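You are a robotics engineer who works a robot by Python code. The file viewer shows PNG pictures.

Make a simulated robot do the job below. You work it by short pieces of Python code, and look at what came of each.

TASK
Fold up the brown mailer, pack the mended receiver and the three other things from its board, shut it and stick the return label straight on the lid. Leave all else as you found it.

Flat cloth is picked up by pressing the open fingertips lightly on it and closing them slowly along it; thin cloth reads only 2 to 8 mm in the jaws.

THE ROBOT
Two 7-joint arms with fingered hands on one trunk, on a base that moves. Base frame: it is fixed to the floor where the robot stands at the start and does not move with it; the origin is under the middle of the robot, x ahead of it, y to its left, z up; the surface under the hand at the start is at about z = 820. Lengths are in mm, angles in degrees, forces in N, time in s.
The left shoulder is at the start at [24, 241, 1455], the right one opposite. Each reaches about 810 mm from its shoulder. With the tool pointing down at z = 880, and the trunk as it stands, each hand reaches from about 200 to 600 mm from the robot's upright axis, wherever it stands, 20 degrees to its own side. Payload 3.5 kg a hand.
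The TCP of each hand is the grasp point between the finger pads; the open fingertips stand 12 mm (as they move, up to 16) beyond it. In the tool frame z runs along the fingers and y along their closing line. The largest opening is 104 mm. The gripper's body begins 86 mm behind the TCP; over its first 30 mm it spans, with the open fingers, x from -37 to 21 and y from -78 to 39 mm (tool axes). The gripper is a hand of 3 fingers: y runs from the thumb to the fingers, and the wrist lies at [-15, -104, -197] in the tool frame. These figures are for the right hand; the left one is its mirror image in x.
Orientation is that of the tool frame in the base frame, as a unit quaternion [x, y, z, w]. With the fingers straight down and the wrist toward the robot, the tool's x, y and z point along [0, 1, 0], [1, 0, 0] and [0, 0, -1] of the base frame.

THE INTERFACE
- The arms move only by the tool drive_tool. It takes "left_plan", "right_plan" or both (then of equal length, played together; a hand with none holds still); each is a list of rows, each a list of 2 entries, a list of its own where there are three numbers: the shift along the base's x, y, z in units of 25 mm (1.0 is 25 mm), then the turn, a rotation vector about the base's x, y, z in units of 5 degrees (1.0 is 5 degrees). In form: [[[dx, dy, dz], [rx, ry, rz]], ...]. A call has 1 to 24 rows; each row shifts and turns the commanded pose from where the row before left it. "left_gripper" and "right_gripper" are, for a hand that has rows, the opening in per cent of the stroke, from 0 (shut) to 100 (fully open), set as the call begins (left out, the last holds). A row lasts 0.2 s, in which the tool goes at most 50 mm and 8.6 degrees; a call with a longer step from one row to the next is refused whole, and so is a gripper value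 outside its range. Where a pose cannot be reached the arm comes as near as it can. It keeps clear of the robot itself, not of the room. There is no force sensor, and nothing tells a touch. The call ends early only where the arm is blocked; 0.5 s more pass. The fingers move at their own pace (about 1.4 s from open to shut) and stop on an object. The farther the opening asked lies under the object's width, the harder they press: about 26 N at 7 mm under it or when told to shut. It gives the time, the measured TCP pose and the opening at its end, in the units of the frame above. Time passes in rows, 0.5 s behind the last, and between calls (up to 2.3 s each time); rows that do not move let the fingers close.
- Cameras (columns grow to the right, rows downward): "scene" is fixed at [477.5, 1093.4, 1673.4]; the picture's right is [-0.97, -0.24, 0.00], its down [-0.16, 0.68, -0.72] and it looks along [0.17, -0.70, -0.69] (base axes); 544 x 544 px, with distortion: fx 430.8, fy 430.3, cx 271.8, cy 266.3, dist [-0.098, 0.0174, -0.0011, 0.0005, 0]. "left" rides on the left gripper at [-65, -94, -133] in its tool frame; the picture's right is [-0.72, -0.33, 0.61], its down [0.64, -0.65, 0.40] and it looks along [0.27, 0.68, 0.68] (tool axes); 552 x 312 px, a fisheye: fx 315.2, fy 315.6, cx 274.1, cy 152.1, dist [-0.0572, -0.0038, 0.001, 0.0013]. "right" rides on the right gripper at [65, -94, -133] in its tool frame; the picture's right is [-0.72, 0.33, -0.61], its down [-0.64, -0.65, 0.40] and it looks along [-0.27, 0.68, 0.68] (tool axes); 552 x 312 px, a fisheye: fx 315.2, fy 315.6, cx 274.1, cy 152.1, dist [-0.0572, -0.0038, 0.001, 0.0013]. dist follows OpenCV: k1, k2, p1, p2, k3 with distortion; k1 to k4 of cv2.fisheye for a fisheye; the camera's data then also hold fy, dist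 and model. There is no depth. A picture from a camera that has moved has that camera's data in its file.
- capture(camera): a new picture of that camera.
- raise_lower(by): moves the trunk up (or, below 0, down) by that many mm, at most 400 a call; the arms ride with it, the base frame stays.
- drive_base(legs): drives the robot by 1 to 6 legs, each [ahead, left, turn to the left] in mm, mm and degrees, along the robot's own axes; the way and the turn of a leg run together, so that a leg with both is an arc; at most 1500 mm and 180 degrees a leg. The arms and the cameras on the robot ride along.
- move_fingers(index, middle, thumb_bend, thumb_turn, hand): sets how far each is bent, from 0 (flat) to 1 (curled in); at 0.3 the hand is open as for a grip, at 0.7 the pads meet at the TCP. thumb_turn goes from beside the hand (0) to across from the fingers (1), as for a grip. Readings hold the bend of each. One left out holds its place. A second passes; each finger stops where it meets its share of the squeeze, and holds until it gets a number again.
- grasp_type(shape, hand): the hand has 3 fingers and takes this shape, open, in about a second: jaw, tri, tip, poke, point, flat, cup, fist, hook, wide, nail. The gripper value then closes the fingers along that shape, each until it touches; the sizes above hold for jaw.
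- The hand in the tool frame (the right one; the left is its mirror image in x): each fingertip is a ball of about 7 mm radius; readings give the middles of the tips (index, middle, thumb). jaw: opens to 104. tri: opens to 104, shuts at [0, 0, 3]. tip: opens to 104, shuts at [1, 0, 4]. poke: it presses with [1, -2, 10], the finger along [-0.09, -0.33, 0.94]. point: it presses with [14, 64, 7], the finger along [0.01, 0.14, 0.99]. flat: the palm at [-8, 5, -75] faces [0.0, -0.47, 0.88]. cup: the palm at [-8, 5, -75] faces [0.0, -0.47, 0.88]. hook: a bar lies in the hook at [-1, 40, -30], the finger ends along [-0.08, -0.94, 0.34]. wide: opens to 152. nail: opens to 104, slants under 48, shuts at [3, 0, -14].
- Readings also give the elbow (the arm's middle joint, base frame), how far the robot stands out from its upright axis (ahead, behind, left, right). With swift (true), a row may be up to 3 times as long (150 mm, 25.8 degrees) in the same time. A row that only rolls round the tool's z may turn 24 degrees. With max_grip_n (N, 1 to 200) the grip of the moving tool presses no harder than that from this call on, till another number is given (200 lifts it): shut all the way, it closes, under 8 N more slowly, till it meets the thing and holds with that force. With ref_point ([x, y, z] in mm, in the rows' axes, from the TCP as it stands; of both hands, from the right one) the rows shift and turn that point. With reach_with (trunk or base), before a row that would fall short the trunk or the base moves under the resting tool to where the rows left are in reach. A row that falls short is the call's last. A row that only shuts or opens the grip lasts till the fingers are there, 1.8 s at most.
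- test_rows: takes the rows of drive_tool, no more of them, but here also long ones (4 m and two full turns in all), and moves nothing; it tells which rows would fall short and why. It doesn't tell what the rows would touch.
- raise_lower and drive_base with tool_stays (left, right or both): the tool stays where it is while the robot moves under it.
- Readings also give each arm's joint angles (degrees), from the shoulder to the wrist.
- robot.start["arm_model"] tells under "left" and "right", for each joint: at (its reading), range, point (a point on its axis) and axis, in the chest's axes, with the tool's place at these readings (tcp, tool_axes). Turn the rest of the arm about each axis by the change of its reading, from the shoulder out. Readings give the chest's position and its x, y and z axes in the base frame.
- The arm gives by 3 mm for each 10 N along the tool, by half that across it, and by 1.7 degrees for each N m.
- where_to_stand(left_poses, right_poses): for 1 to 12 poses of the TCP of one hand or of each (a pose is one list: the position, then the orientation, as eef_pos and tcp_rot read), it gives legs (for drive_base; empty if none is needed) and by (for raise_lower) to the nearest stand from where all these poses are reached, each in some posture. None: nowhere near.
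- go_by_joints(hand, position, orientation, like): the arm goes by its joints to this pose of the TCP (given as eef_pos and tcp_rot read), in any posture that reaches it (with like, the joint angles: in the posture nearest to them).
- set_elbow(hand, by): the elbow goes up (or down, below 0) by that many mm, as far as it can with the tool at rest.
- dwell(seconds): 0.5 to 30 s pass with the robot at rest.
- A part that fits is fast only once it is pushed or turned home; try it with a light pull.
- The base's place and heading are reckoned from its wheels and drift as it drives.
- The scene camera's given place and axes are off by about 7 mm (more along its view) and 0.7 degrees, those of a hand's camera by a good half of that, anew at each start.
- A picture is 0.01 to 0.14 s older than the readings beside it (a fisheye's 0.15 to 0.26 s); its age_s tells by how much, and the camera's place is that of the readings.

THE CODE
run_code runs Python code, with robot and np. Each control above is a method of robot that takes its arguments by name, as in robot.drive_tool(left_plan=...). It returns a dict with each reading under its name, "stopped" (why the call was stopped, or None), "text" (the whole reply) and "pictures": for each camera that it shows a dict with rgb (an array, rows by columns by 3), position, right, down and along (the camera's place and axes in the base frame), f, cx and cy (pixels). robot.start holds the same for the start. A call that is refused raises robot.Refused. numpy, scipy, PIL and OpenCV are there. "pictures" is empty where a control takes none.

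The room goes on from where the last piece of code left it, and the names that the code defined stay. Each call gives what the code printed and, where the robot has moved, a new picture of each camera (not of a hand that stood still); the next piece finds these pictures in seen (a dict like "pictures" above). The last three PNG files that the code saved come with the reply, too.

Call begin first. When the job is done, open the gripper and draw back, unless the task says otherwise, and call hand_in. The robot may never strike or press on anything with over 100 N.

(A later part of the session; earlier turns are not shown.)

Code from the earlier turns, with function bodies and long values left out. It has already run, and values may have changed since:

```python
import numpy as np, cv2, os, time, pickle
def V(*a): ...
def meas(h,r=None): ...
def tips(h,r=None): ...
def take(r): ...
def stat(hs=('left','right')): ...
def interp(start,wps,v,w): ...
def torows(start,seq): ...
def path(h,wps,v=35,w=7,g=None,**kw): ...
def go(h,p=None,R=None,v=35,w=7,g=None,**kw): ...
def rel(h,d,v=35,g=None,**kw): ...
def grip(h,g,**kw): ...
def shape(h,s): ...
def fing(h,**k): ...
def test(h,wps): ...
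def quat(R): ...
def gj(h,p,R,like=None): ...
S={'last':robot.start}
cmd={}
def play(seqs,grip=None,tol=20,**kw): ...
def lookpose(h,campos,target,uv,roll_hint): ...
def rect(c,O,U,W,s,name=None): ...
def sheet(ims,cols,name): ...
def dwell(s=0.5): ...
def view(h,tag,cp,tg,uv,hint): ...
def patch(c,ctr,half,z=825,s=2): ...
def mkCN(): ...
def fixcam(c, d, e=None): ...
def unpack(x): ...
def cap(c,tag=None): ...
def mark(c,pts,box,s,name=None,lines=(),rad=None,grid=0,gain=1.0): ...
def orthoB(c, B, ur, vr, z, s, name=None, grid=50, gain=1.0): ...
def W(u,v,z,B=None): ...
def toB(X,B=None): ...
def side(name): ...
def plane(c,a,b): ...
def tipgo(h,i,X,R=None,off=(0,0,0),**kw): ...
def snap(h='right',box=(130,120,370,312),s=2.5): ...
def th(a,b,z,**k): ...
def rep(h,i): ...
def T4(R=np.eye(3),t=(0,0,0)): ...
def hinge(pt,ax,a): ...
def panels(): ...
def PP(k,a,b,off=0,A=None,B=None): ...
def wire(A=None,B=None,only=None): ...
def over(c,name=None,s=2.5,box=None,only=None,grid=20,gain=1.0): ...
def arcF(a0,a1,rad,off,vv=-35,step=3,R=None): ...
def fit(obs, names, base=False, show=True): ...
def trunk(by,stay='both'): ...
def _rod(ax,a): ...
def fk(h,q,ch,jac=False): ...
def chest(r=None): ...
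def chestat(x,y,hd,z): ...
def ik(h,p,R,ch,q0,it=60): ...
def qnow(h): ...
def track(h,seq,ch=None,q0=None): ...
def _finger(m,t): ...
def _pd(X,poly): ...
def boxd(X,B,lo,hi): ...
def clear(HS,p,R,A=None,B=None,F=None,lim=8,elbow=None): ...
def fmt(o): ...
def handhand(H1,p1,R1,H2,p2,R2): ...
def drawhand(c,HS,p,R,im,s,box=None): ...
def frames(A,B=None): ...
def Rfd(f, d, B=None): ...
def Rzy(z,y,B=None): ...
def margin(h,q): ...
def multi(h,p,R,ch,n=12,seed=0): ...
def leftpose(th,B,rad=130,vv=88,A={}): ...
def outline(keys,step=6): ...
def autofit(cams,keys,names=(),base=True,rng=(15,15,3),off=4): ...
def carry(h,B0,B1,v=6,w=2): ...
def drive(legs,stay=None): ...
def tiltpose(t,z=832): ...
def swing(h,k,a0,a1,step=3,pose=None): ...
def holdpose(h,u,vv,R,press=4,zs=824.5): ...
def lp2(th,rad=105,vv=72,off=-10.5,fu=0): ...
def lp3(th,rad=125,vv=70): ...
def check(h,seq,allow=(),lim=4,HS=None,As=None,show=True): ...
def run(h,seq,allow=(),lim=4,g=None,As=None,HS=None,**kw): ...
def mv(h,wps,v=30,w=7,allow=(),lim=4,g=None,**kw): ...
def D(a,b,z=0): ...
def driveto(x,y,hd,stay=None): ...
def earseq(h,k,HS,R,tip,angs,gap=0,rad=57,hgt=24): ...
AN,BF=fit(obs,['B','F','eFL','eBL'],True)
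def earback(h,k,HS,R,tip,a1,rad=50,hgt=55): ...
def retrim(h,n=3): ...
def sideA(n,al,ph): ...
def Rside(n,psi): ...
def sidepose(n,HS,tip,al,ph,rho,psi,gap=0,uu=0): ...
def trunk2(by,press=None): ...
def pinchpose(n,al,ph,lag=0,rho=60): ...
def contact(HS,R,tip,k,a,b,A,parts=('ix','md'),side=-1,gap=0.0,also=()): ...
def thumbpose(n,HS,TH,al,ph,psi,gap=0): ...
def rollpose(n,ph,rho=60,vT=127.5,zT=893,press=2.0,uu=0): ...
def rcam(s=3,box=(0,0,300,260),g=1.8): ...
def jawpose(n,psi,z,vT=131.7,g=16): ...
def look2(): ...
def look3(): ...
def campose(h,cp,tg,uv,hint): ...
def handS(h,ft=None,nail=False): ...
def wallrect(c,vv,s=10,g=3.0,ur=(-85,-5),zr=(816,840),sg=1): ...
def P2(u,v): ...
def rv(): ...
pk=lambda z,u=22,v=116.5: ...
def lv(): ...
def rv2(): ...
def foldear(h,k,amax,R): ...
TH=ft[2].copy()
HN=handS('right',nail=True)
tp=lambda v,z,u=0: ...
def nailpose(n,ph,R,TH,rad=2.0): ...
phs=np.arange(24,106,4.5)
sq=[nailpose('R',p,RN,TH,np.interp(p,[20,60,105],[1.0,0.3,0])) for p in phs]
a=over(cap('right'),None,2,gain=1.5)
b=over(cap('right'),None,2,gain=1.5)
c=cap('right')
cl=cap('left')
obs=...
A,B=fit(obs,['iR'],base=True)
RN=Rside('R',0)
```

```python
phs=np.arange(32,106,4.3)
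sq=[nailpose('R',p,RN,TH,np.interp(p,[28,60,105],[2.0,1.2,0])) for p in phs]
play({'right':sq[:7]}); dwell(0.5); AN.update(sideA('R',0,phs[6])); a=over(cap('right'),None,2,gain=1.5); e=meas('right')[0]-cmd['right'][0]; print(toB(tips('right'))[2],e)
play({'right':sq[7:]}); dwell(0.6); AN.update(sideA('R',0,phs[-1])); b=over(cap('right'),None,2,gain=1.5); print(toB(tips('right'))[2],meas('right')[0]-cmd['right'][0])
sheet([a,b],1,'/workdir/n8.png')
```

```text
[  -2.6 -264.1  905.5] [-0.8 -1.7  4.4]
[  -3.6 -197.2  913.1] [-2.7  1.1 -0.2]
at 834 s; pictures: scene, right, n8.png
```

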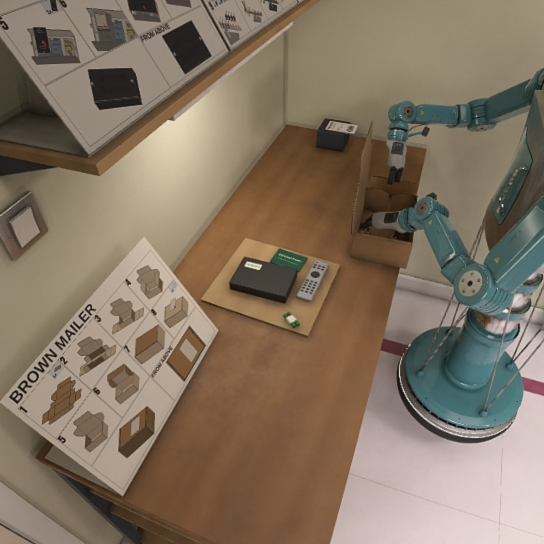

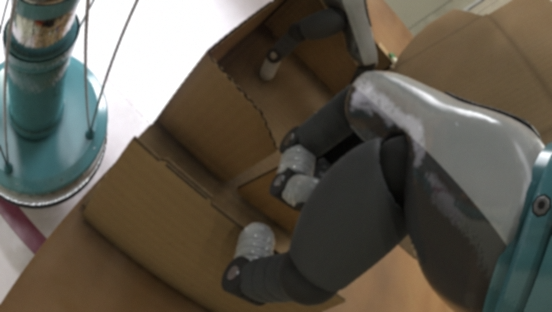

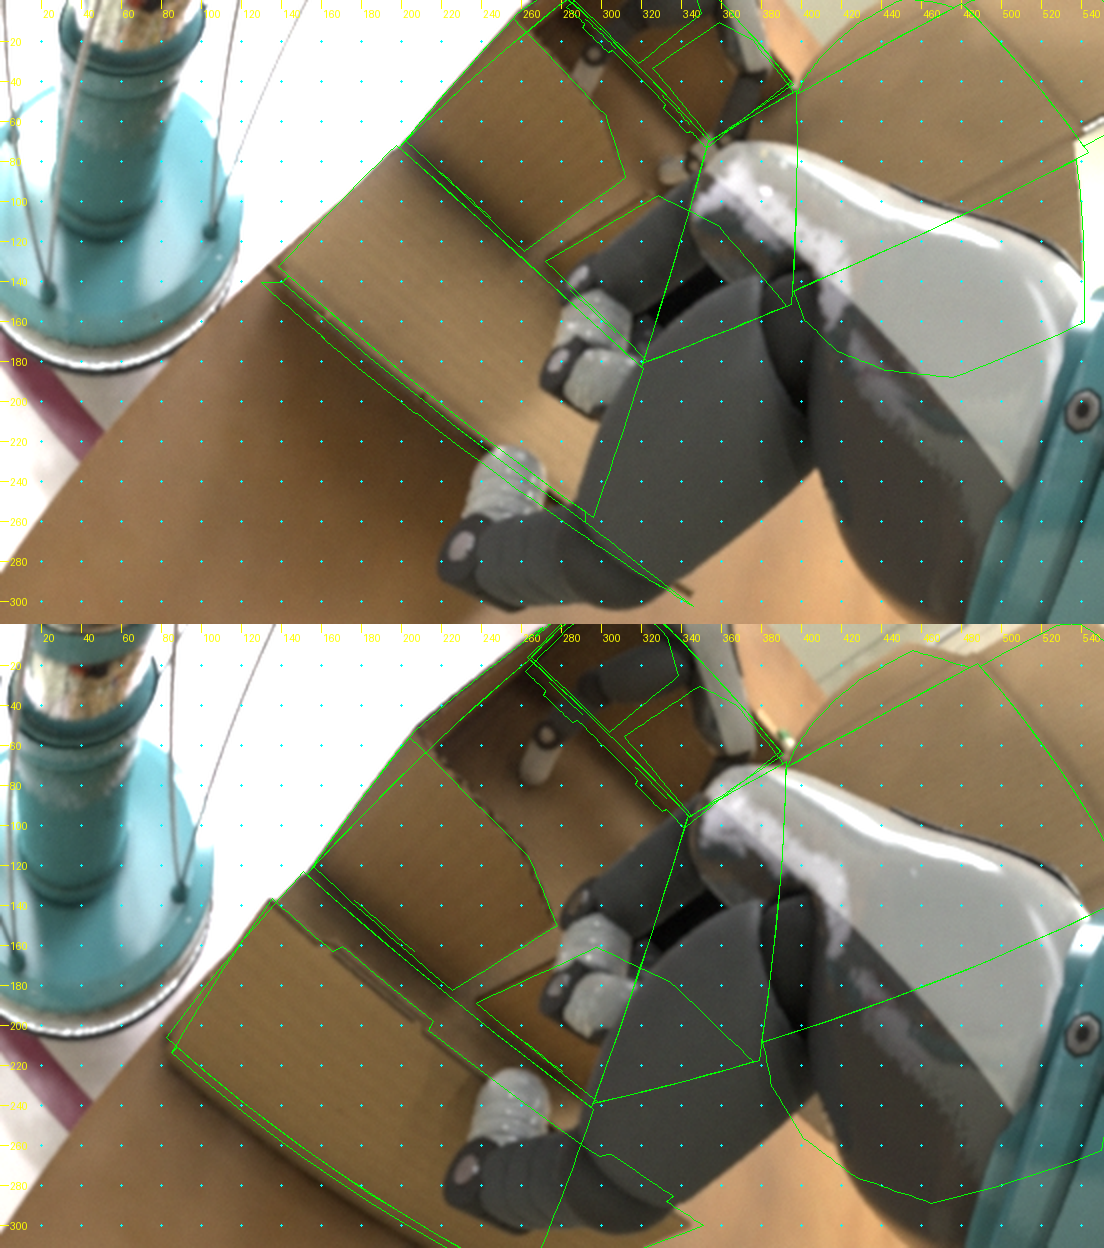

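```python
def backpose(ph,off):
    return PP('iR',0,-(302.6-1),off,dict(AN,**sideA('R',0,ph)))-RN@TH,RN
play({'right':[backpose(p,-8) for p in np.arange(98,44,-6.)]+[backpose(46,-14)]}); 
rel('right',D(0,-35,0),v=12); dwell(1.0)
c=cap('right'); cl=cap('left'); AN.update(sideA('R',0,55)); sheet([over(c,None,2.3,gain=1.5),over(cl,None,2.3,gain=1.5)],1,'/workdir/n9.png'); print(toB(tips('right')))
```

```text
[[  -4.2 -308.   910.1]
 [   9.8 -300.1  907.9]
 [  -1.7 -319.6  875.9]]
at 839 s; pictures: scene, right, n9.png
```

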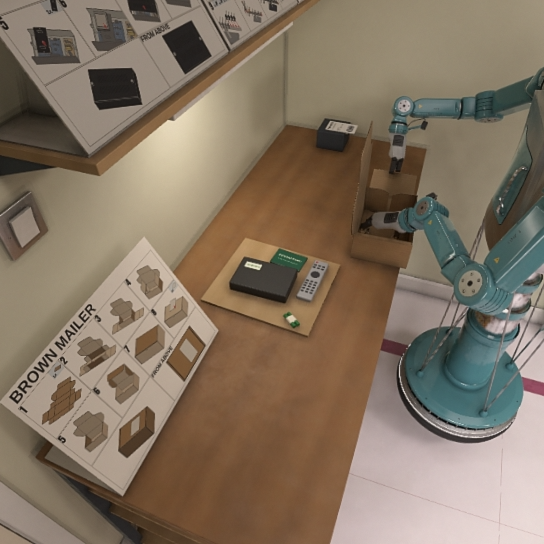

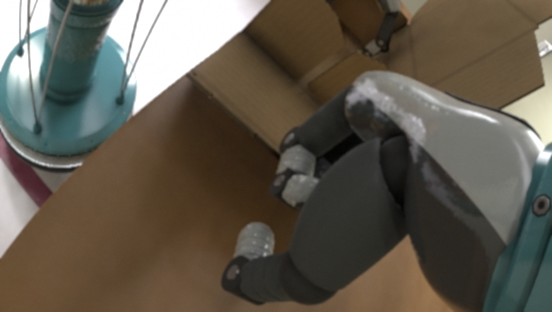

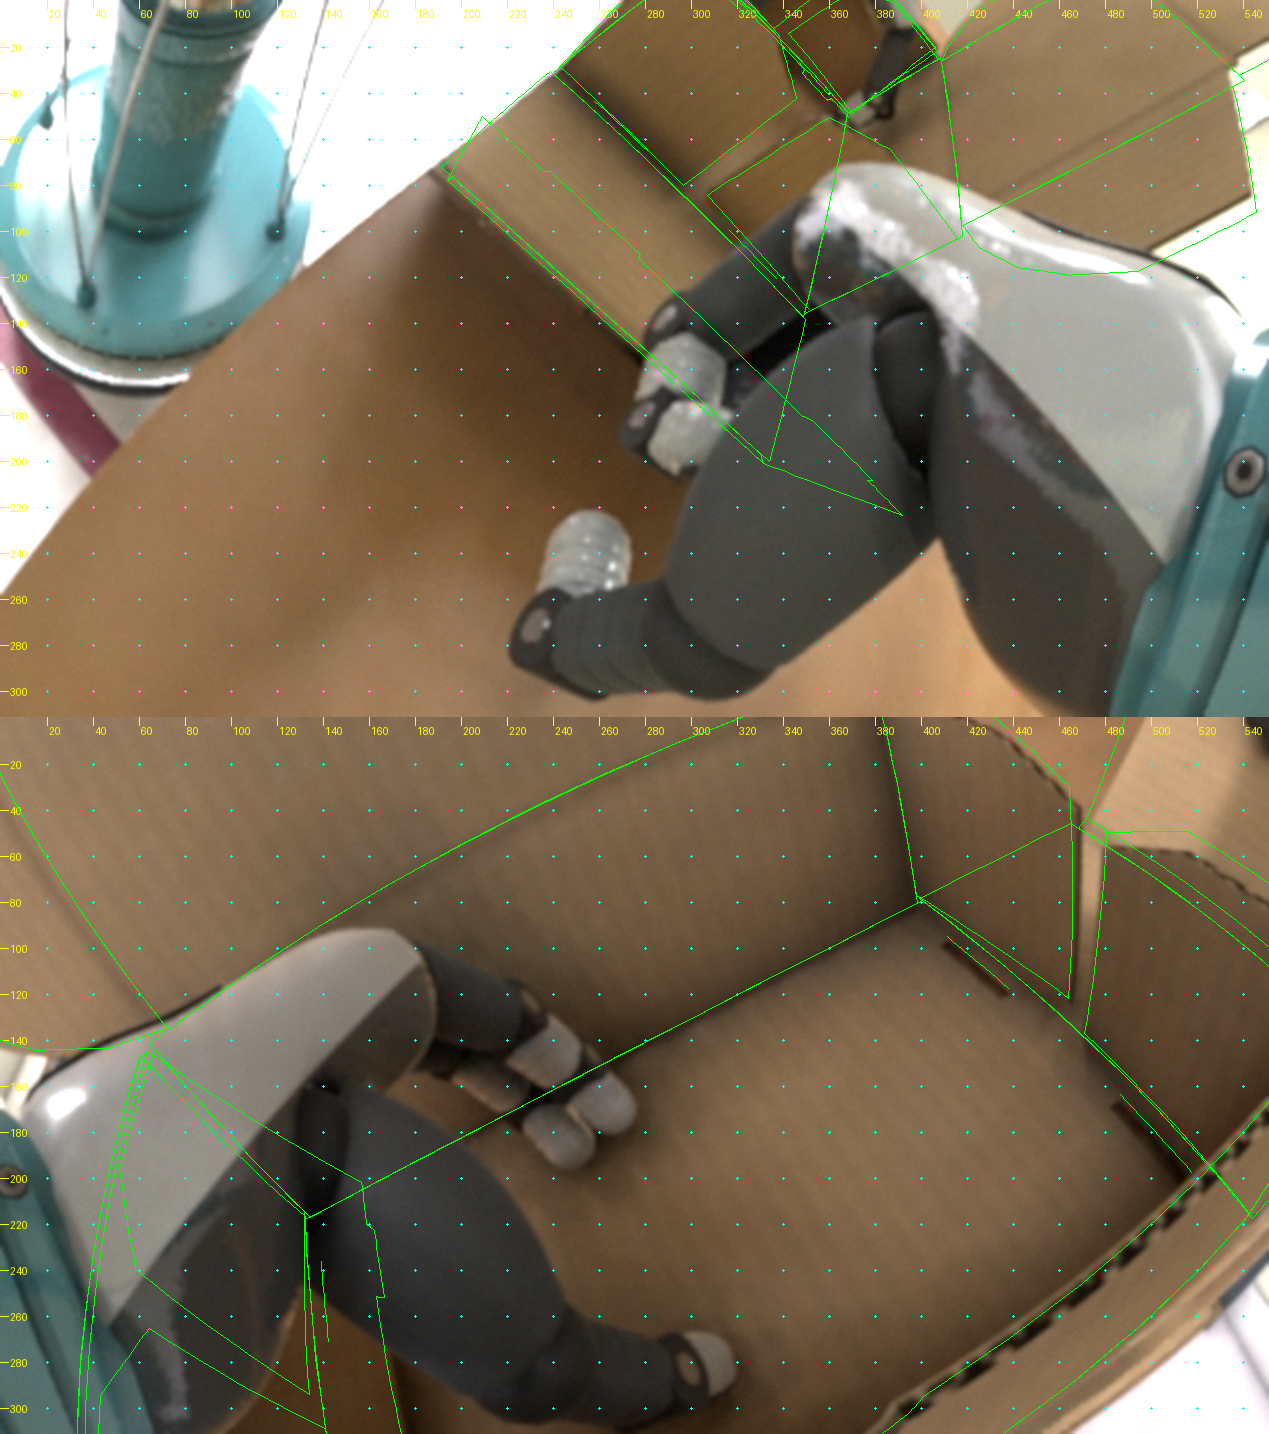

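```python
AN.update(sideA('R',0,47))
mv('right',[(cmd['right'][0]+D(0,-25,10),None),(W(0,-300,965),Rside('R',15))],v=20,lim=2); shape('right','jaw'); grip('right',40,max_grip_n=20); dwell(0.8)
c=cap('right'); over(c,'/workdir/o1.png',2.5,gain=1.5); stat('right')
```

```text
right ik 0 margin 28 hands (264, 'ix1', 'cam') | md1/iR:2 md2/iR:2 ix1/iR:7 ix2/iR:7
right p [ 375.5 -256.8  962.4] err [-2.1 -0.4 -2.6] a 0.6 w 41.6 jaw q [36, 49, -25, 80, -75, 91, 98] elb [107, -390, 1114]
at 845 s; pictures: scene, right, o1.png
```

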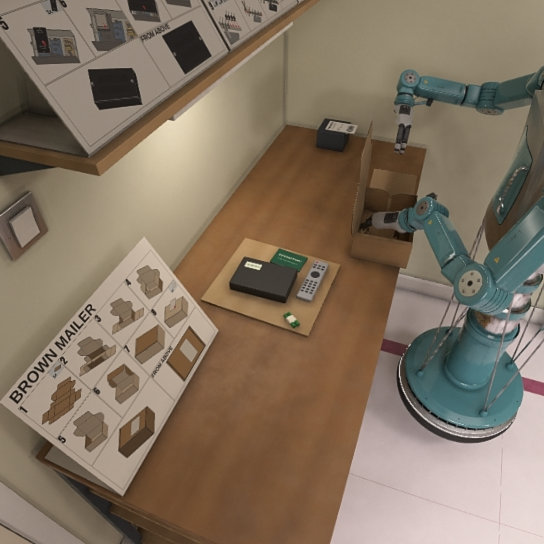

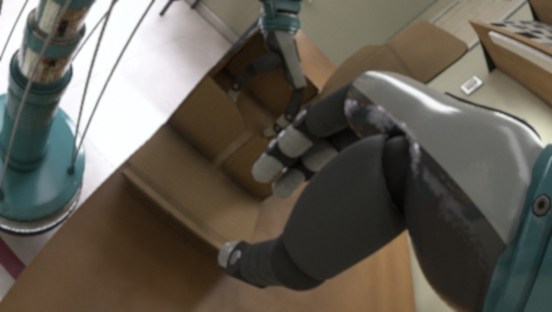

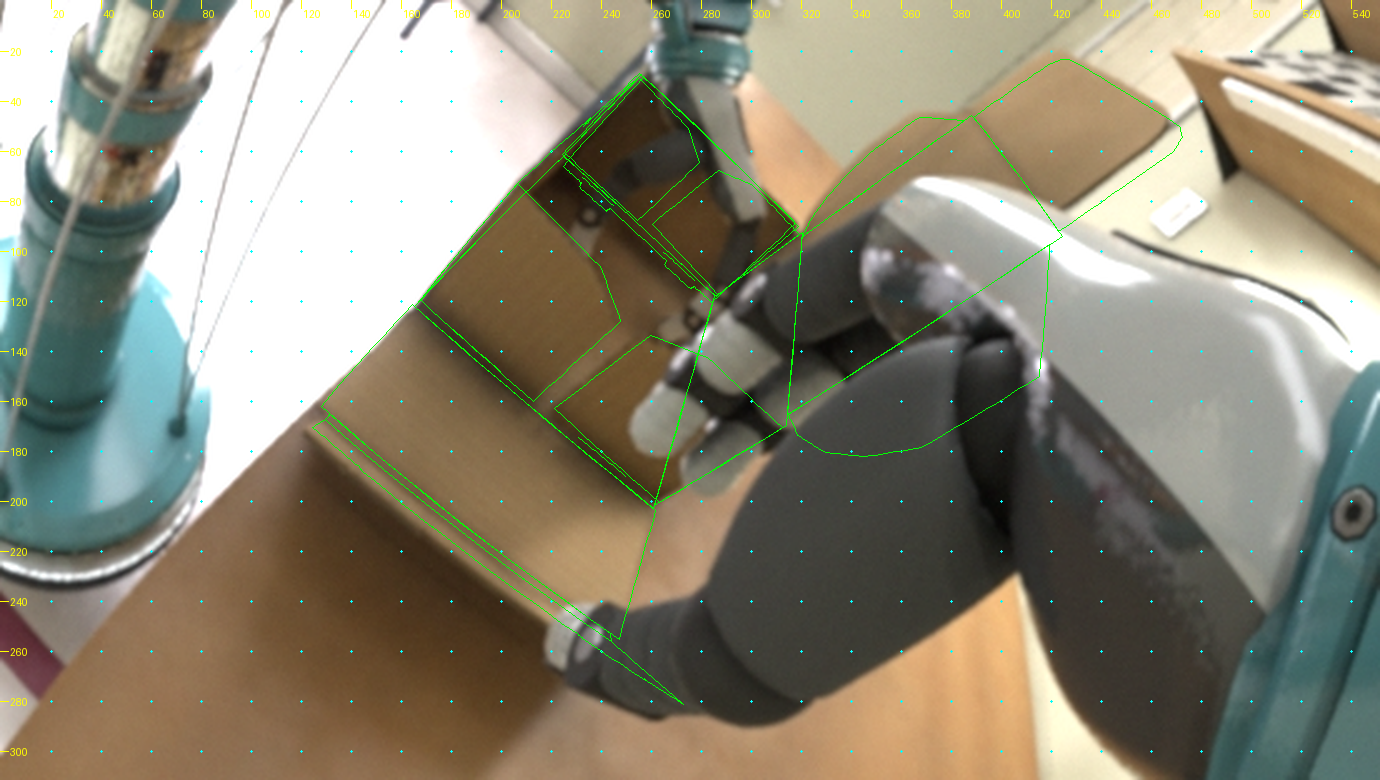

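```python
def pinchpose(n,al,ph,lag=0,rho=60):
    s=1 if n=='L' else -1; return PP('i'+n,0,s*(217.6+rho),-1.2,dict(AN,**sideA(n,al,ph))),Rside(n,90-al-ph+lag)
AN.update(sideA('R',0,45))
pre=pinchpose('R',0,45,-10,rho=115); pp=pinchpose('R',0,45,-10)
mv('right',[pre,pp],v=15,lim=3); stat('right')
grip('right',0,max_grip_n=20); dwell(0.5); print(toB(tips('right')),S['last']['right_grip_width'])
als=np.arange(3,73,3.); 
sq=[pinchpose('R',a,np.interp(a,[0,72],[45,46]),np.interp(a,[0,72],[-10,15])) for a in als]
print(check('right',sq,allow=('iR',),As=[sideA('R',a,45.5) for a in als],lim=2))
over(cap('right'),'/workdir/o2.png',2.3,gain=1.5)
```

```text
right ik 0 margin 17 hands (234, 'md3', 'ix3') | 
right p [ 378.  -217.   867.7] err [-1.7 -0.1 -0.4] a 0.6 w 41.6 jaw q [36, 34, -26, 48, -68, 95, 71] elb [137, -336, 1068]
[[  -7.  -255.9  867.8]
 [   9.2 -256.2  867.2]
 [  -1.  -266.3  860.4]] 0.2
right ik 0 margin 23 hands (96, 'ix1', 'cam') | md3/iR:-6 ix3/iR:-5 md2/iR:-2 ix2/iR:-2 th3/iR:-1 th2/iR:6 md1/iR:8 ix1/iR:8
True
at 849 s; pictures: scene, right, o2.png
```

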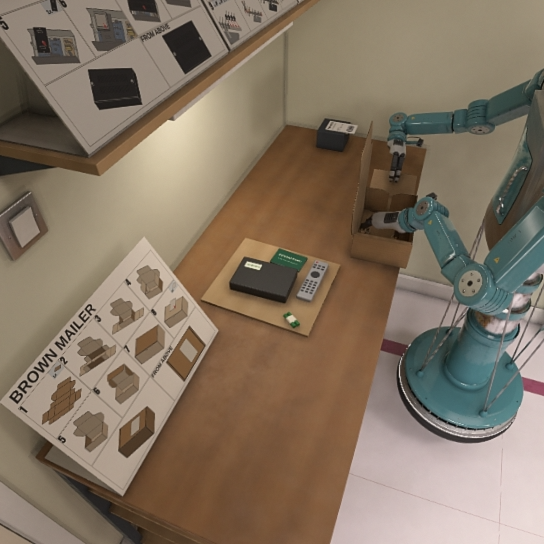

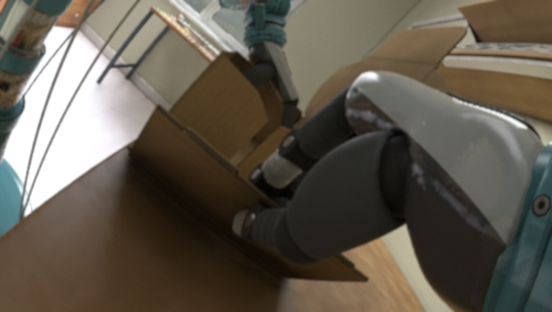

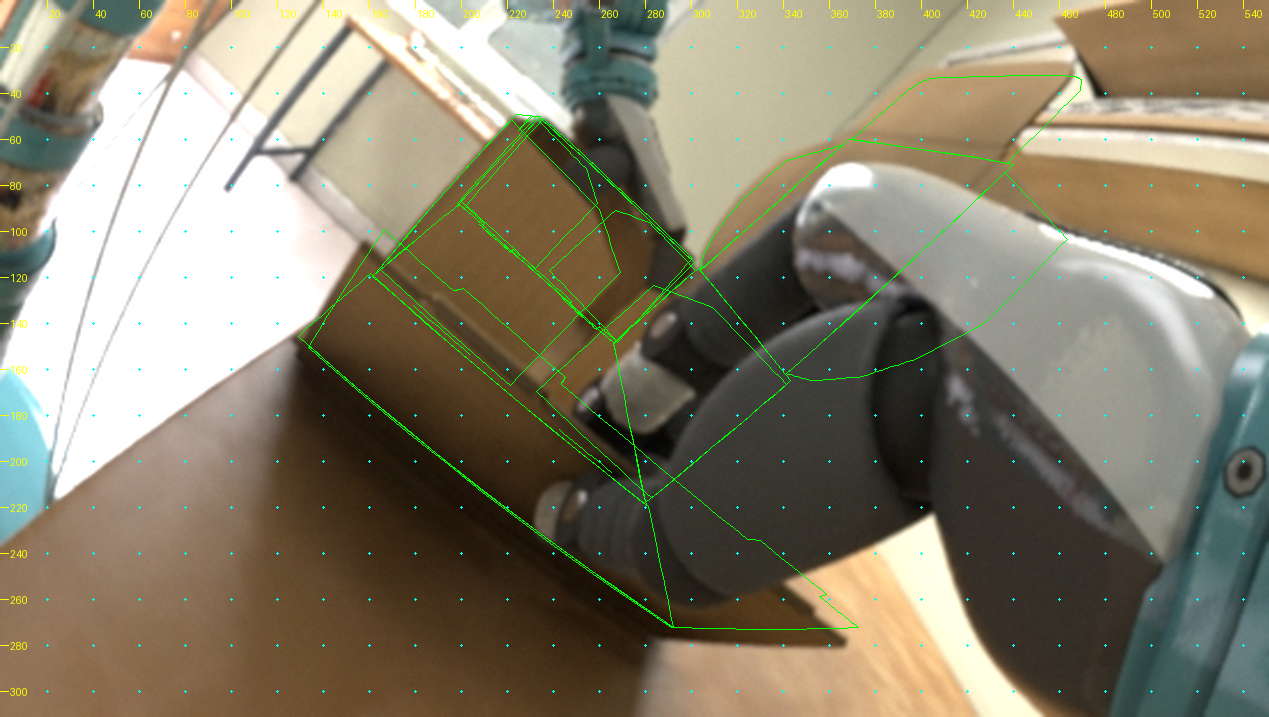

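```python
play({'right':sq}); dwell(0.7); AN.update(sideA('R',72,46)); stat()
a=over(cap('right'),None,2,gain=1.5); b=over(cap('scene'),None,4,(320,100,480,256))
bk=[pinchpose('R',a_,np.interp(a_,[40,72],[50,46]),np.interp(a_,[0,72],[-10,15])) for a_ in np.arange(68,39,-4.)]
play({'right':bk}); grip('right',45); dwell(0.5); AN.update(sideA('R',37,50))
p,R=cmd['right']; rel('right',-R[:,2]*60,v=15); dwell(0.8)
c=cap('right'); sheet([a,b,over(c,None,2,gain=1.5)],1,'/workdir/o3.png')
```

```text
left p [402.3  57.2 837.3] err [0.6 0.6 7.8] a 0.1 w 60.7 jaw q [27, 26, -64, 107, -2, -61, 82] elb [194, 413, 1020]
right p [386.4 -80.6 967. ] err [-0.3 -1.1 -0.3] a 0.4 w 0.2 jaw q [51, 29, -49, 102, -109, 92, 142] elb [196, -313, 1102]
at 861 s; pictures: scene, right, o3.png
```

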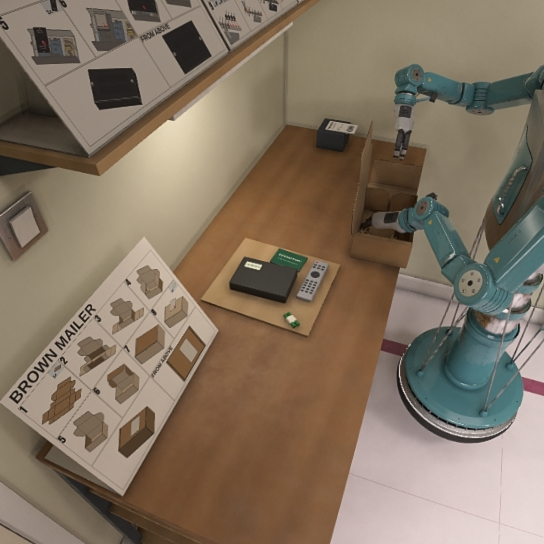

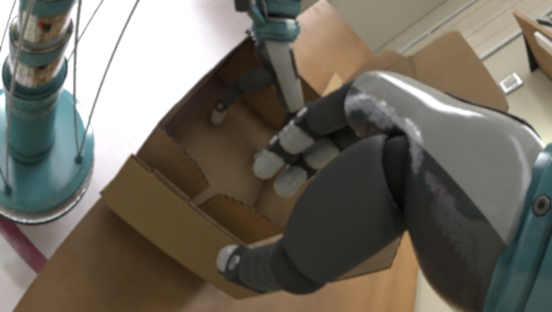

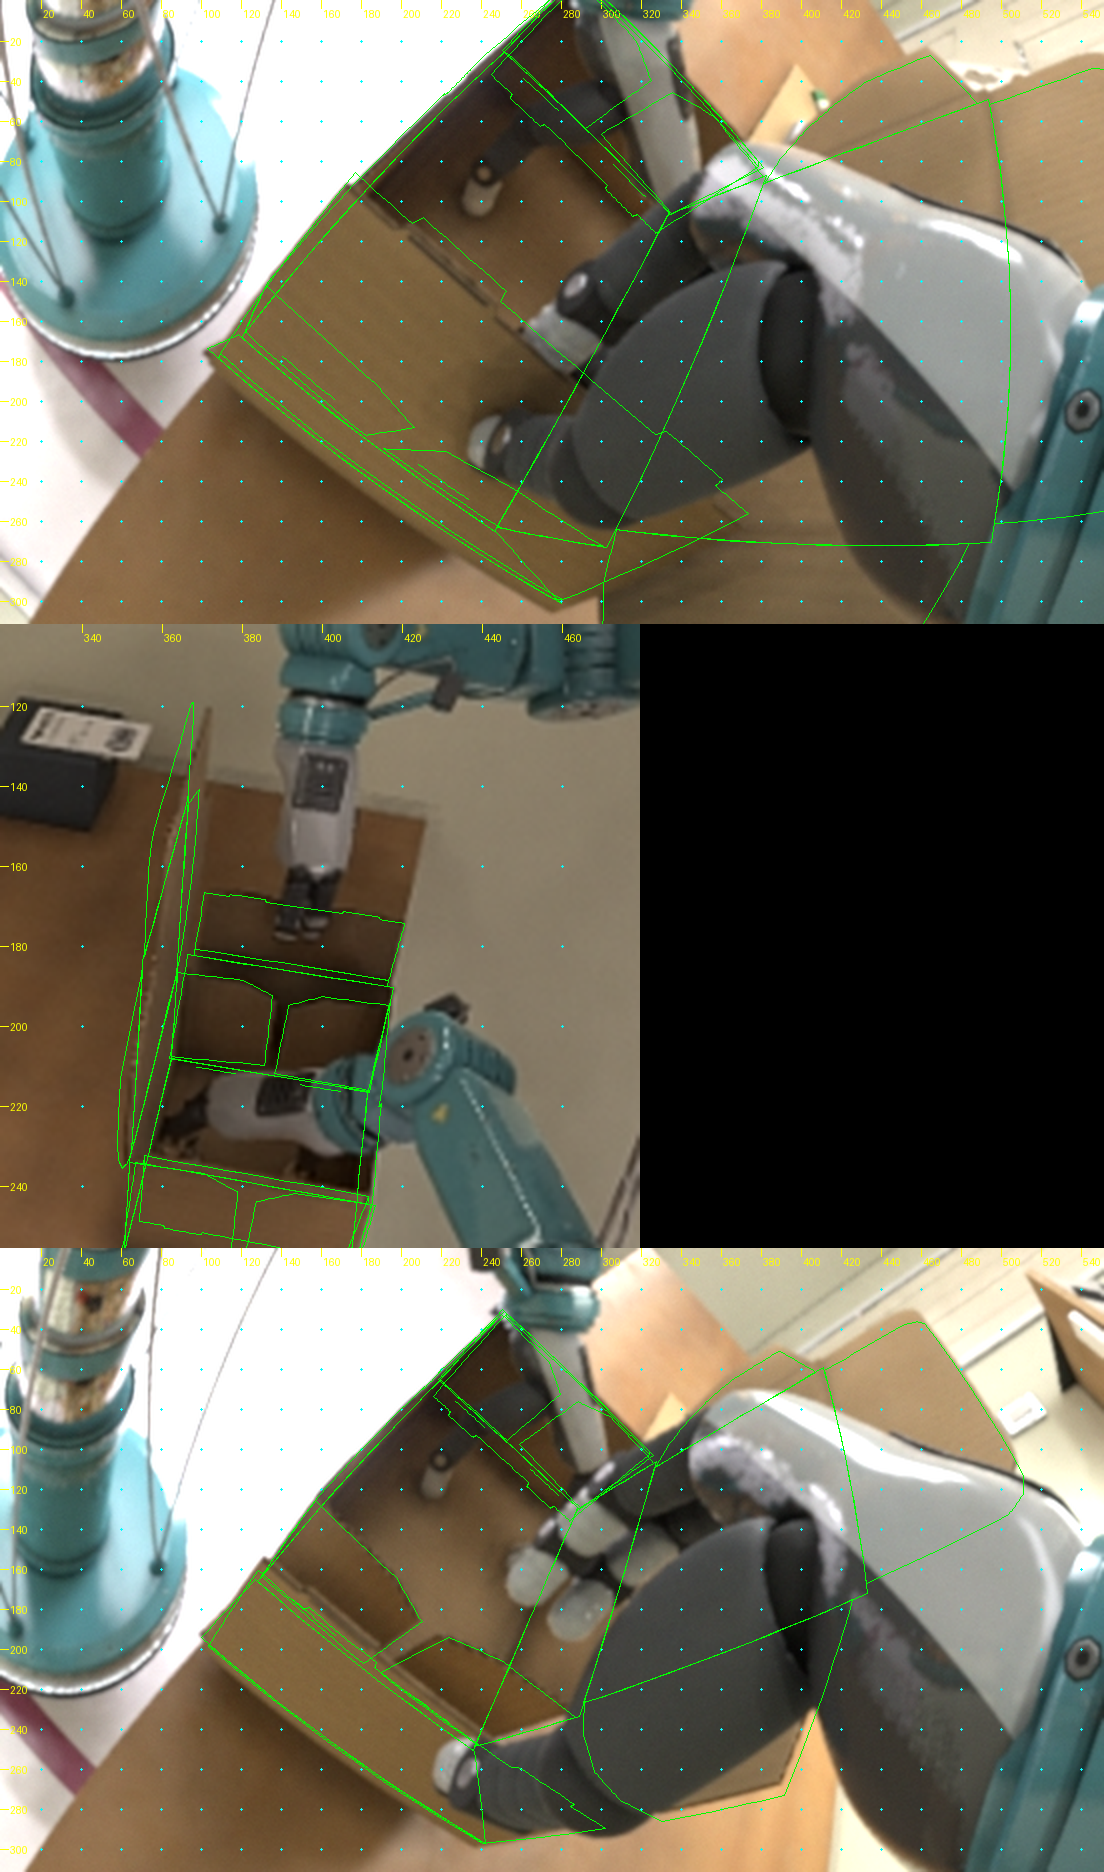

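```python
obs=[(c,(131,154),'iR',-74,-302.6),(c,(100,193),'oR',-81,-211),(c,(238,298),'oR',81,-211)]
A,B=fit(obs,['oR','iR']); al0=A['oR']; ph0=A['sR']+A['iR']; AN.update(sideA('R',al0,ph0)); print(al0,ph0)
mv('right',[(cmd['right'][0]+D(0,-90,0),Rside('R',30))],lim=3)
grip('right',100,max_grip_n=200); fing('right',index=.06,middle=.08); ft=np.array(S['last']['right_fingertips']); print(ft); THR=ft[2].copy(); HS=handS('right')
st=thumbpose('R',HS,THR,al0,ph0,48,gap=8)
als=list(np.arange(al0,90,4.))+[90]
sq=[thumbpose('R',HS,THR,a,ph0,48,gap=np.interp(a,[al0,al0+8,80,90],[0,-1,-1,-3])) for a in als]
wp=[(st[0]+D(0,-60,25),st[1]),st]
seq=interp(cmd['right'],wp,20,6)
print(check('right',seq,lim=3)); print(check('right',seq+sq,allow=('oR',),As=[{}]*len(seq)+[sideA('R',a,ph0) for a in als],lim=2)); print(toB(st[0]),toB(sq[-1][0]))
```

```text
{'oR': 36.2, 'iR': 29.9} [393.1  43.2  -3. ] res [2.4 2.4 3.6]
36.20217816089388 54.901795393735014
right ik 0 margin 23 hands (185, 'ix2', 'cam') | 
[[  9.1  77.4  -8.7]
 [-11.1  95.   -8.7]
 [ -0.4 -59.    1.6]]
right ik 0 margin 22 hands (124, 'ix3', 'cam') | palm/iR:-2 ix1/iR:-1 md1/iR:-1 th2/sR:7 th2/oR:7 th2/iR:8 th3/oR:8 th3/sR:8 th3/iR:9
False
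right ik 0 margin 22 hands (76, 'ix3', 'cam') | th3/oR:-3 palm/iR:-2 ix1/iR:-1 th3/sR:-1 md1/iR:-1 th3/eFR:-1 th2/sR:-1 th2/oR:-0 th2/iR:0
False
[  -0.4 -161.1  898.5] [ -0.4 -91.7 938.9]
at 869 s; pictures: scene, right
```

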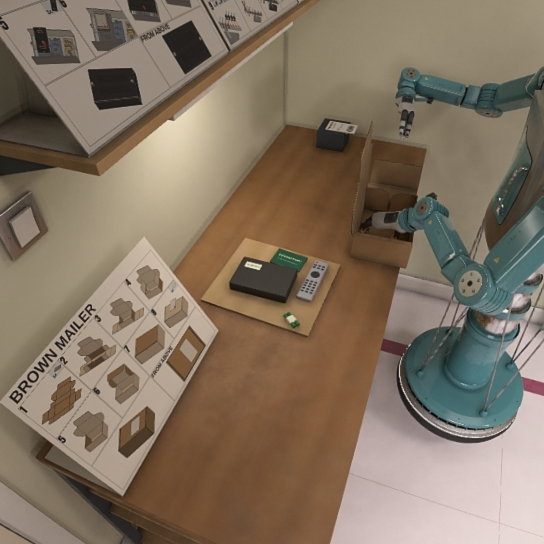

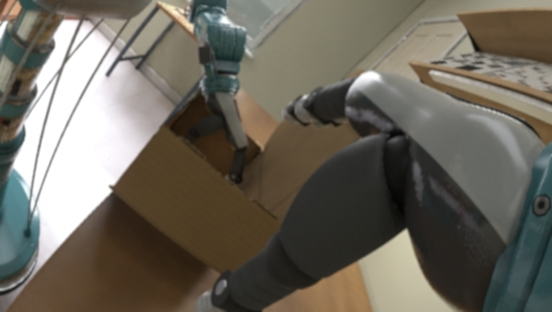

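```python
for ps in (52,56,60):
    st=thumbpose('R',HS,THR,al0,ph0,ps,gap=7); print(ps,fmt(clear(HS,*st,lim=10)), ik('right',*st,chest(),qnow('right'))[1])
ps=56
st=thumbpose('R',HS,THR,al0,ph0,ps,gap=7)
sq=[thumbpose('R',HS,THR,a,ph0,ps,gap=np.interp(a,[al0,al0+8,80,90],[0,-1,-1,-2.5])) for a in als]
seq=interp(cmd['right'],[(st[0]+D(0,-60,20),st[1]),st],20,6)
ok=check('right',seq,lim=0.5) and check('right',seq+sq,allow=('oR',('th3','sR'),('th2','sR'),('th2','iR'),('th3','iR'),('th3','eFR'),('th3','eBR')),As=[{}]*len(seq)+[sideA('R',a,ph0) for a in als],lim=0.5)
if ok:
    play({'right':seq}); stat('right'); play({'right':sq}); dwell(0.7); stat(); AN.update(sideA('R',90,ph0)); print(toB(tips('right')))
    sheet([over(cap('right'),None,2.3,gain=1.5),over(cap('left'),None,2.3,gain=1.7)],1,'/workdir/o4.png')
```

```text
52 md1/iR:1 ix1/iR:1 palm/iR:4 th2/sR:7 th3/oR:7 th3/sR:7 th2/oR:7 th2/iR:7 th3/iR:8 0.012265051352709715
56 md1/iR:3 ix1/iR:4 th3/sR:7 th3/oR:7 th2/sR:7 th2/oR:7 th2/iR:8 th3/iR:9 0.017160146835467897
60 md1/iR:4 th3/sR:7 th3/oR:7 ix1/iR:7 th2/sR:8 th2/oR:8 th2/iR:9 th3/iR:10 0.025655259942994942
right ik 0 margin 14 hands (134, 'ix3', 'cam') | md1/iR:3 ix1/iR:4 th3/sR:7 th3/oR:7 th2/sR:7 th2/oR:7 th2/iR:8 th3/iR:9 palm/iR:10
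right ik 0 margin 14 hands (87, 'ix3', 'cam') | th3/oR:-3 th3/sR:-1 th3/eFR:-0 th2/sR:1 th2/iR:1 th2/oR:1 th3/iR:2 th3/eBR:3 md1/iR:3
right p [ 382.8 -122.2  904.8] err [-1.3  0.3 -1. ] a 0.6 w 136.2 fingers q [31, 25, -22, 50, -56, 95, 72] elb [137, -294, 1036]
left p [402.3  57.1 837.3] err [0.6 0.5 7.8] a 0.1 w 60.7 jaw q [27, 26, -64, 107, -2, -61, 82] elb [194, 410, 1019]
right p [386.1 -55.7 942.4] err [-1.5 -0.2 -1.4] a 0.6 w 138.3 fingers q [26, 23, -22, 69, -58, 84, 83] elb [115, -280, 1024]
[[ -12.3  -62.  1027.1]
 [   8.9  -52.4 1025.6]
 [  -2.  -133.1  891.4]]
at 876 s; pictures: scene, right, o4.png
```

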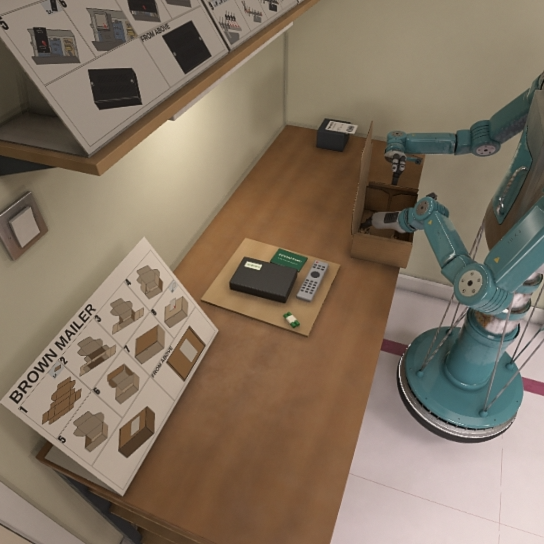

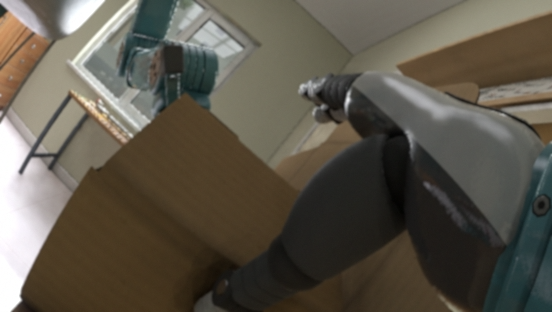

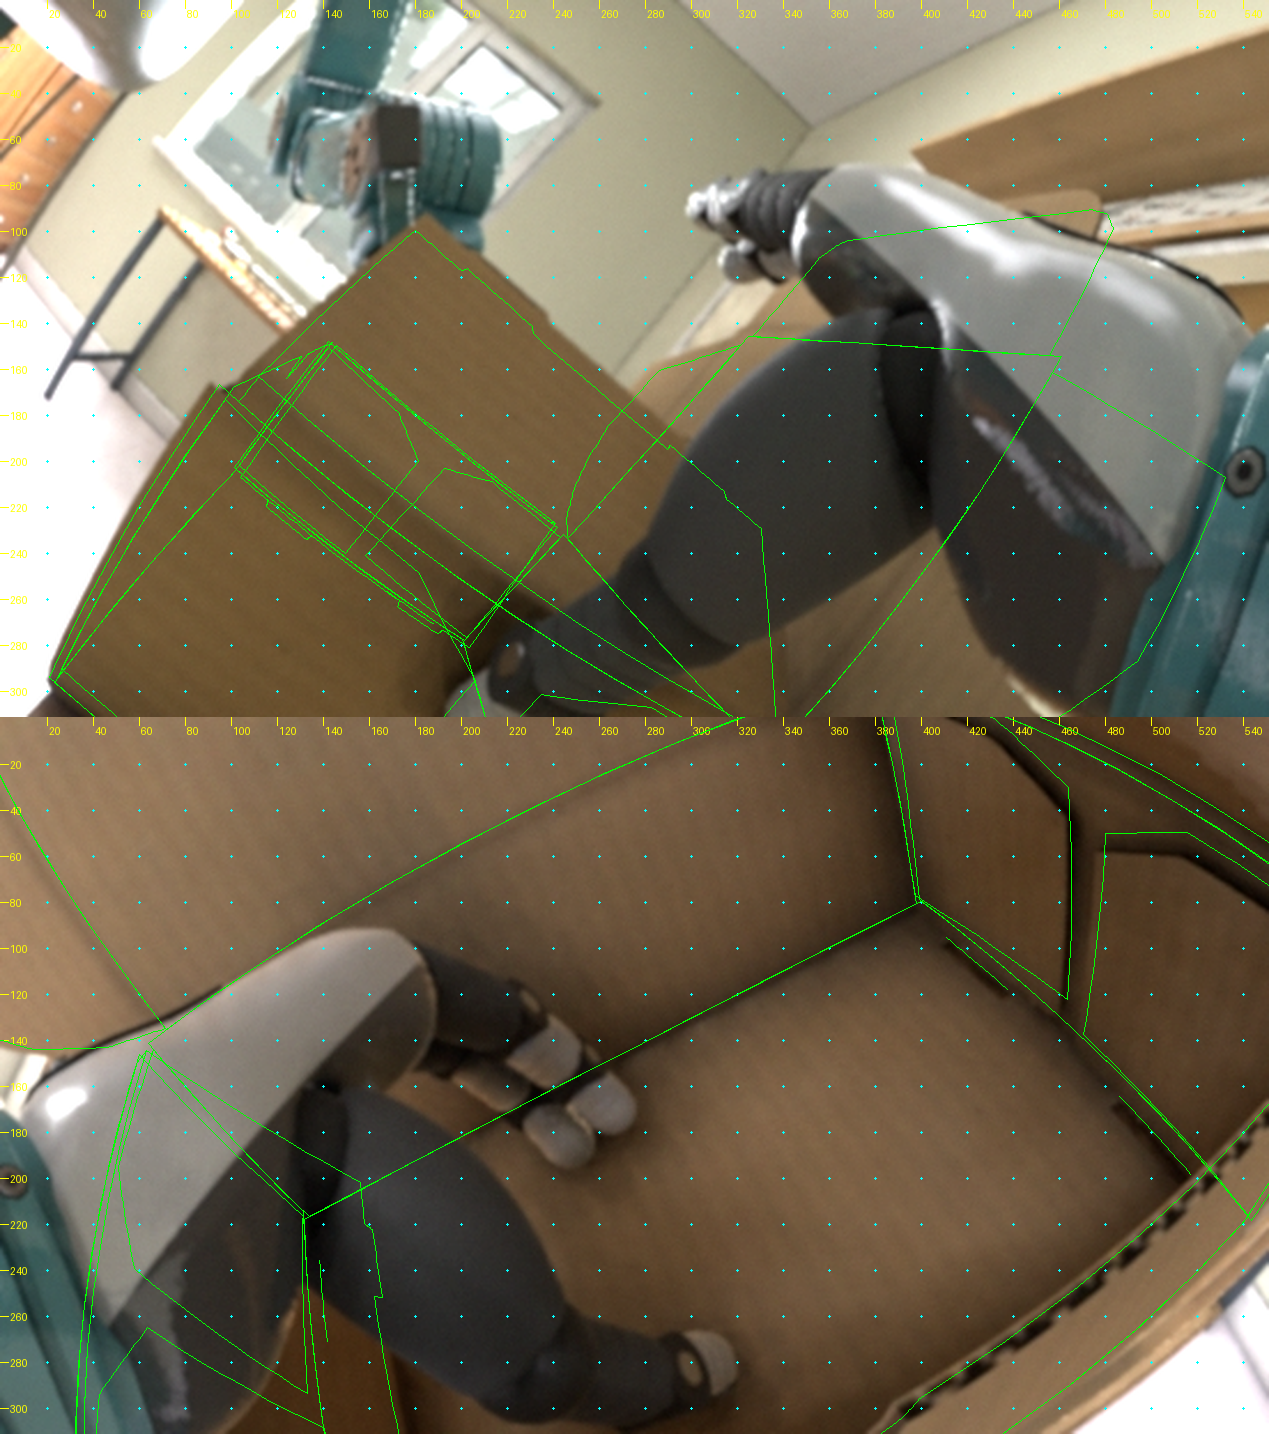

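```python
def rollpose(n,ph,rho=60,vT=130.0,zT=893,press=1.0,uu=0):
    s=1 if n=='L' else -1
    Fb=toB(PP('i'+n,0,s*(217.6+rho),-(8.4-press),dict(AN,**sideA(n,90,ph)))); Fb[1]*=s; T=V(0,vT,min(zT,Fb[2]-3))
    d=Fb-T; L=np.linalg.norm(d); psi=np.degrees(np.arctan2(d[2],-d[1])); R=Rside(n,psi); m=(Fb+T)/2
    return W(uu,s*m[1],m[2])-R@V(0,0,3.3),R,float(np.clip((L-14.5)/1.04,0,100)),psi
def jawft(h,g):
    sx=1 if h=='right' else -1; y=7+0.52*g; return np.array([[6*sx,y,3.5],[-11*sx,y,4],[0,-y-1,2.5]])
def roll(h,n,steps,uu=0,dry=False):
    for ph,rho in steps:
        p,R,g,psi=rollpose(n,ph,rho,uu=uu); HSx=handS(h,jawft(h,g)); o=clear(HSx,p,R,A=dict(AN,**sideA(n,90,ph)),lim=3); ot='left' if h=='right' else 'right'
        print(ph,rho,'g %.0f psi %.0f'%(g,psi),toB(p).round(0),handhand(HSx,p,R,handS(ot),*meas(ot))[0],fmt(o))
        if not dry:
            go(h,p,R,v=8,w=4,g=g); AN.update(sideA(n,90,ph)); print('   ',toB(tips(h)).round(0).tolist())
steps=[(62,60),(75,58),(90,55),(105,50),(118,46),(130,44),(140,44)]
roll('right','R',steps+[(150,52),(159,62),(166,70)],dry=True)
```

```text
62 60 g 66 psi 45 [   0. -103.  925.] 91 md3/iR:-3 ix3/iR:-2 th3/oR:-2 th3/eFR:0 th3/eBR:3
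75 58 g 62 psi 35 [   0. -100.  919.] 83 md3/iR:-3 ix3/iR:-2 th3/oR:-2 th3/eFR:0 th3/eBR:3
90 55 g 56 psi 25 [  0. -98. 911.] 78 md3/iR:-3 ix3/iR:-2 th3/oR:-2 th3/eFR:0 th3/eBR:3
105 50 g 48 psi 15 [   0. -100.  905.] 78 md3/iR:-3 ix3/iR:-2 th3/oR:-2 th3/eFR:0 th3/eBR:3
118 46 g 41 psi 7 [   0. -102.  900.] 76 md3/iR:-3 ix3/iR:-2 th3/oR:-2 th3/eFR:0 th3/eBR:3
130 44 g 35 psi 3 [  -0. -105.  893.] 78 md3/iR:-3 ix3/iR:-2 th3/oR:-2 th3/eFR:-0 th3/eBR:2
140 44 g 31 psi 4 [   0. -107.  887.] 81 md3/iR:-3 ix3/iR:-2 th3/oR:-2 th3/eFR:0 th3/eBR:2
150 52 g 30 psi 4 [   0. -108.  874.] 83 md3/iR:-3 ix3/iR:-2 th3/oR:-2 th3/eFR:0 th3/eBR:1
159 62 g 27 psi 4 [   0. -109.  859.] 82 md3/iR:-3 ix3/iR:-2 th3/oR:-2 th3/eFR:0 th3/eBR:1
166 70 g 22 psi 5 [  -0. -112.  848.] 83 md3/iR:-2 ix3/iR:-2 th3/oR:-2 th3/eBR:0 th3/eFR:0
at 876 s; pictures: none, as the robot has not moved
```

```python
grip('right',100); 
p,R,g,psi=rollpose('R',50,60); go('right',*rollpose('R',52,60)[:2],v=8,w=4,g=rollpose('R',52,60)[2]+4)
roll('right','R',steps[:1],uu=-12); roll('right','R',steps[1:2],uu=-24); roll('right','R',steps[2:],uu=-36); dwell(0.5)
a=over(cap('right'),None,2,gain=1.6); b=over(cap('left'),None,2,gain=1.9); sheet([a,b],1,'/workdir/o5.png'); stat()
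```

```text
62 60 g 66 psi 45 [ -12. -103.  925.] 86 md3/iR:-3 ix3/iR:-2 th3/oR:-2 th3/eFR:-1
    [[-21.0, -78.0, 943.0], [-4.0, -73.0, 947.0], [-14.0, -130.0, 892.0]]
75 58 g 62 psi 35 [ -24. -100.  919.] 75 md3/iR:-3 ix3/iR:-2 th3/oR:-2 th3/eFR:-0
    [[-32.0, -67.0, 935.0], [-16.0, -65.0, 936.0], [-25.0, -129.0, 892.0]]
90 55 g 56 psi 25 [-36. -98. 911.] 64 md3/iR:-3 ix3/iR:-2 th3/oR:-2 th3/eFR:-0
    [[-43.0, -69.0, 919.0], [-26.0, -67.0, 919.0], [-35.0, -129.0, 892.0]]
105 50 g 48 psi 15 [ -36. -100.  905.] 64 md3/iR:-3 ix3/iR:-2 th3/oR:-2 th3/eFR:-0
    [[-42.0, -70.0, 908.0], [-25.0, -68.0, 910.0], [-34.0, -129.0, 893.0]]
118 46 g 41 psi 7 [ -36. -102.  900.] 65 md3/iR:-3 ix3/iR:-2 th3/oR:-2 th3/eFR:-0
    [[-44.0, -77.0, 898.0], [-27.0, -73.0, 899.0], [-35.0, -127.0, 893.0]]
130 44 g 35 psi 3 [ -36. -105.  893.] 65 md3/iR:-3 ix3/iR:-2 th3/oR:-2 th3/eFR:-0
    [[-43.0, -83.0, 892.0], [-25.0, -82.0, 892.0], [-35.0, -129.0, 889.0]]
140 44 g 31 psi 4 [ -36. -107.  887.] 68 md3/iR:-3 ix3/iR:-2 th3/oR:-2 th3/eFR:-0
    [[-43.0, -88.0, 886.0], [-26.0, -88.0, 886.0], [-35.0, -129.0, 884.0]]
left p [402.2  57.1 837.3] err [0.5 0.5 7.8] a 0.1 w 60.9 jaw q [27, 26, -64, 107, -2, -61, 82] elb [195, 412, 1021]
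right p [350.1 -61.5 886.8] err [-1.5  0.2  0.2] a 0.4 w 33.7 jaw q [33, 34, -45, 102, -104, 72, 127] elb [124, -328, 1059]
at 885 s; pictures: scene, right, o5.png
```

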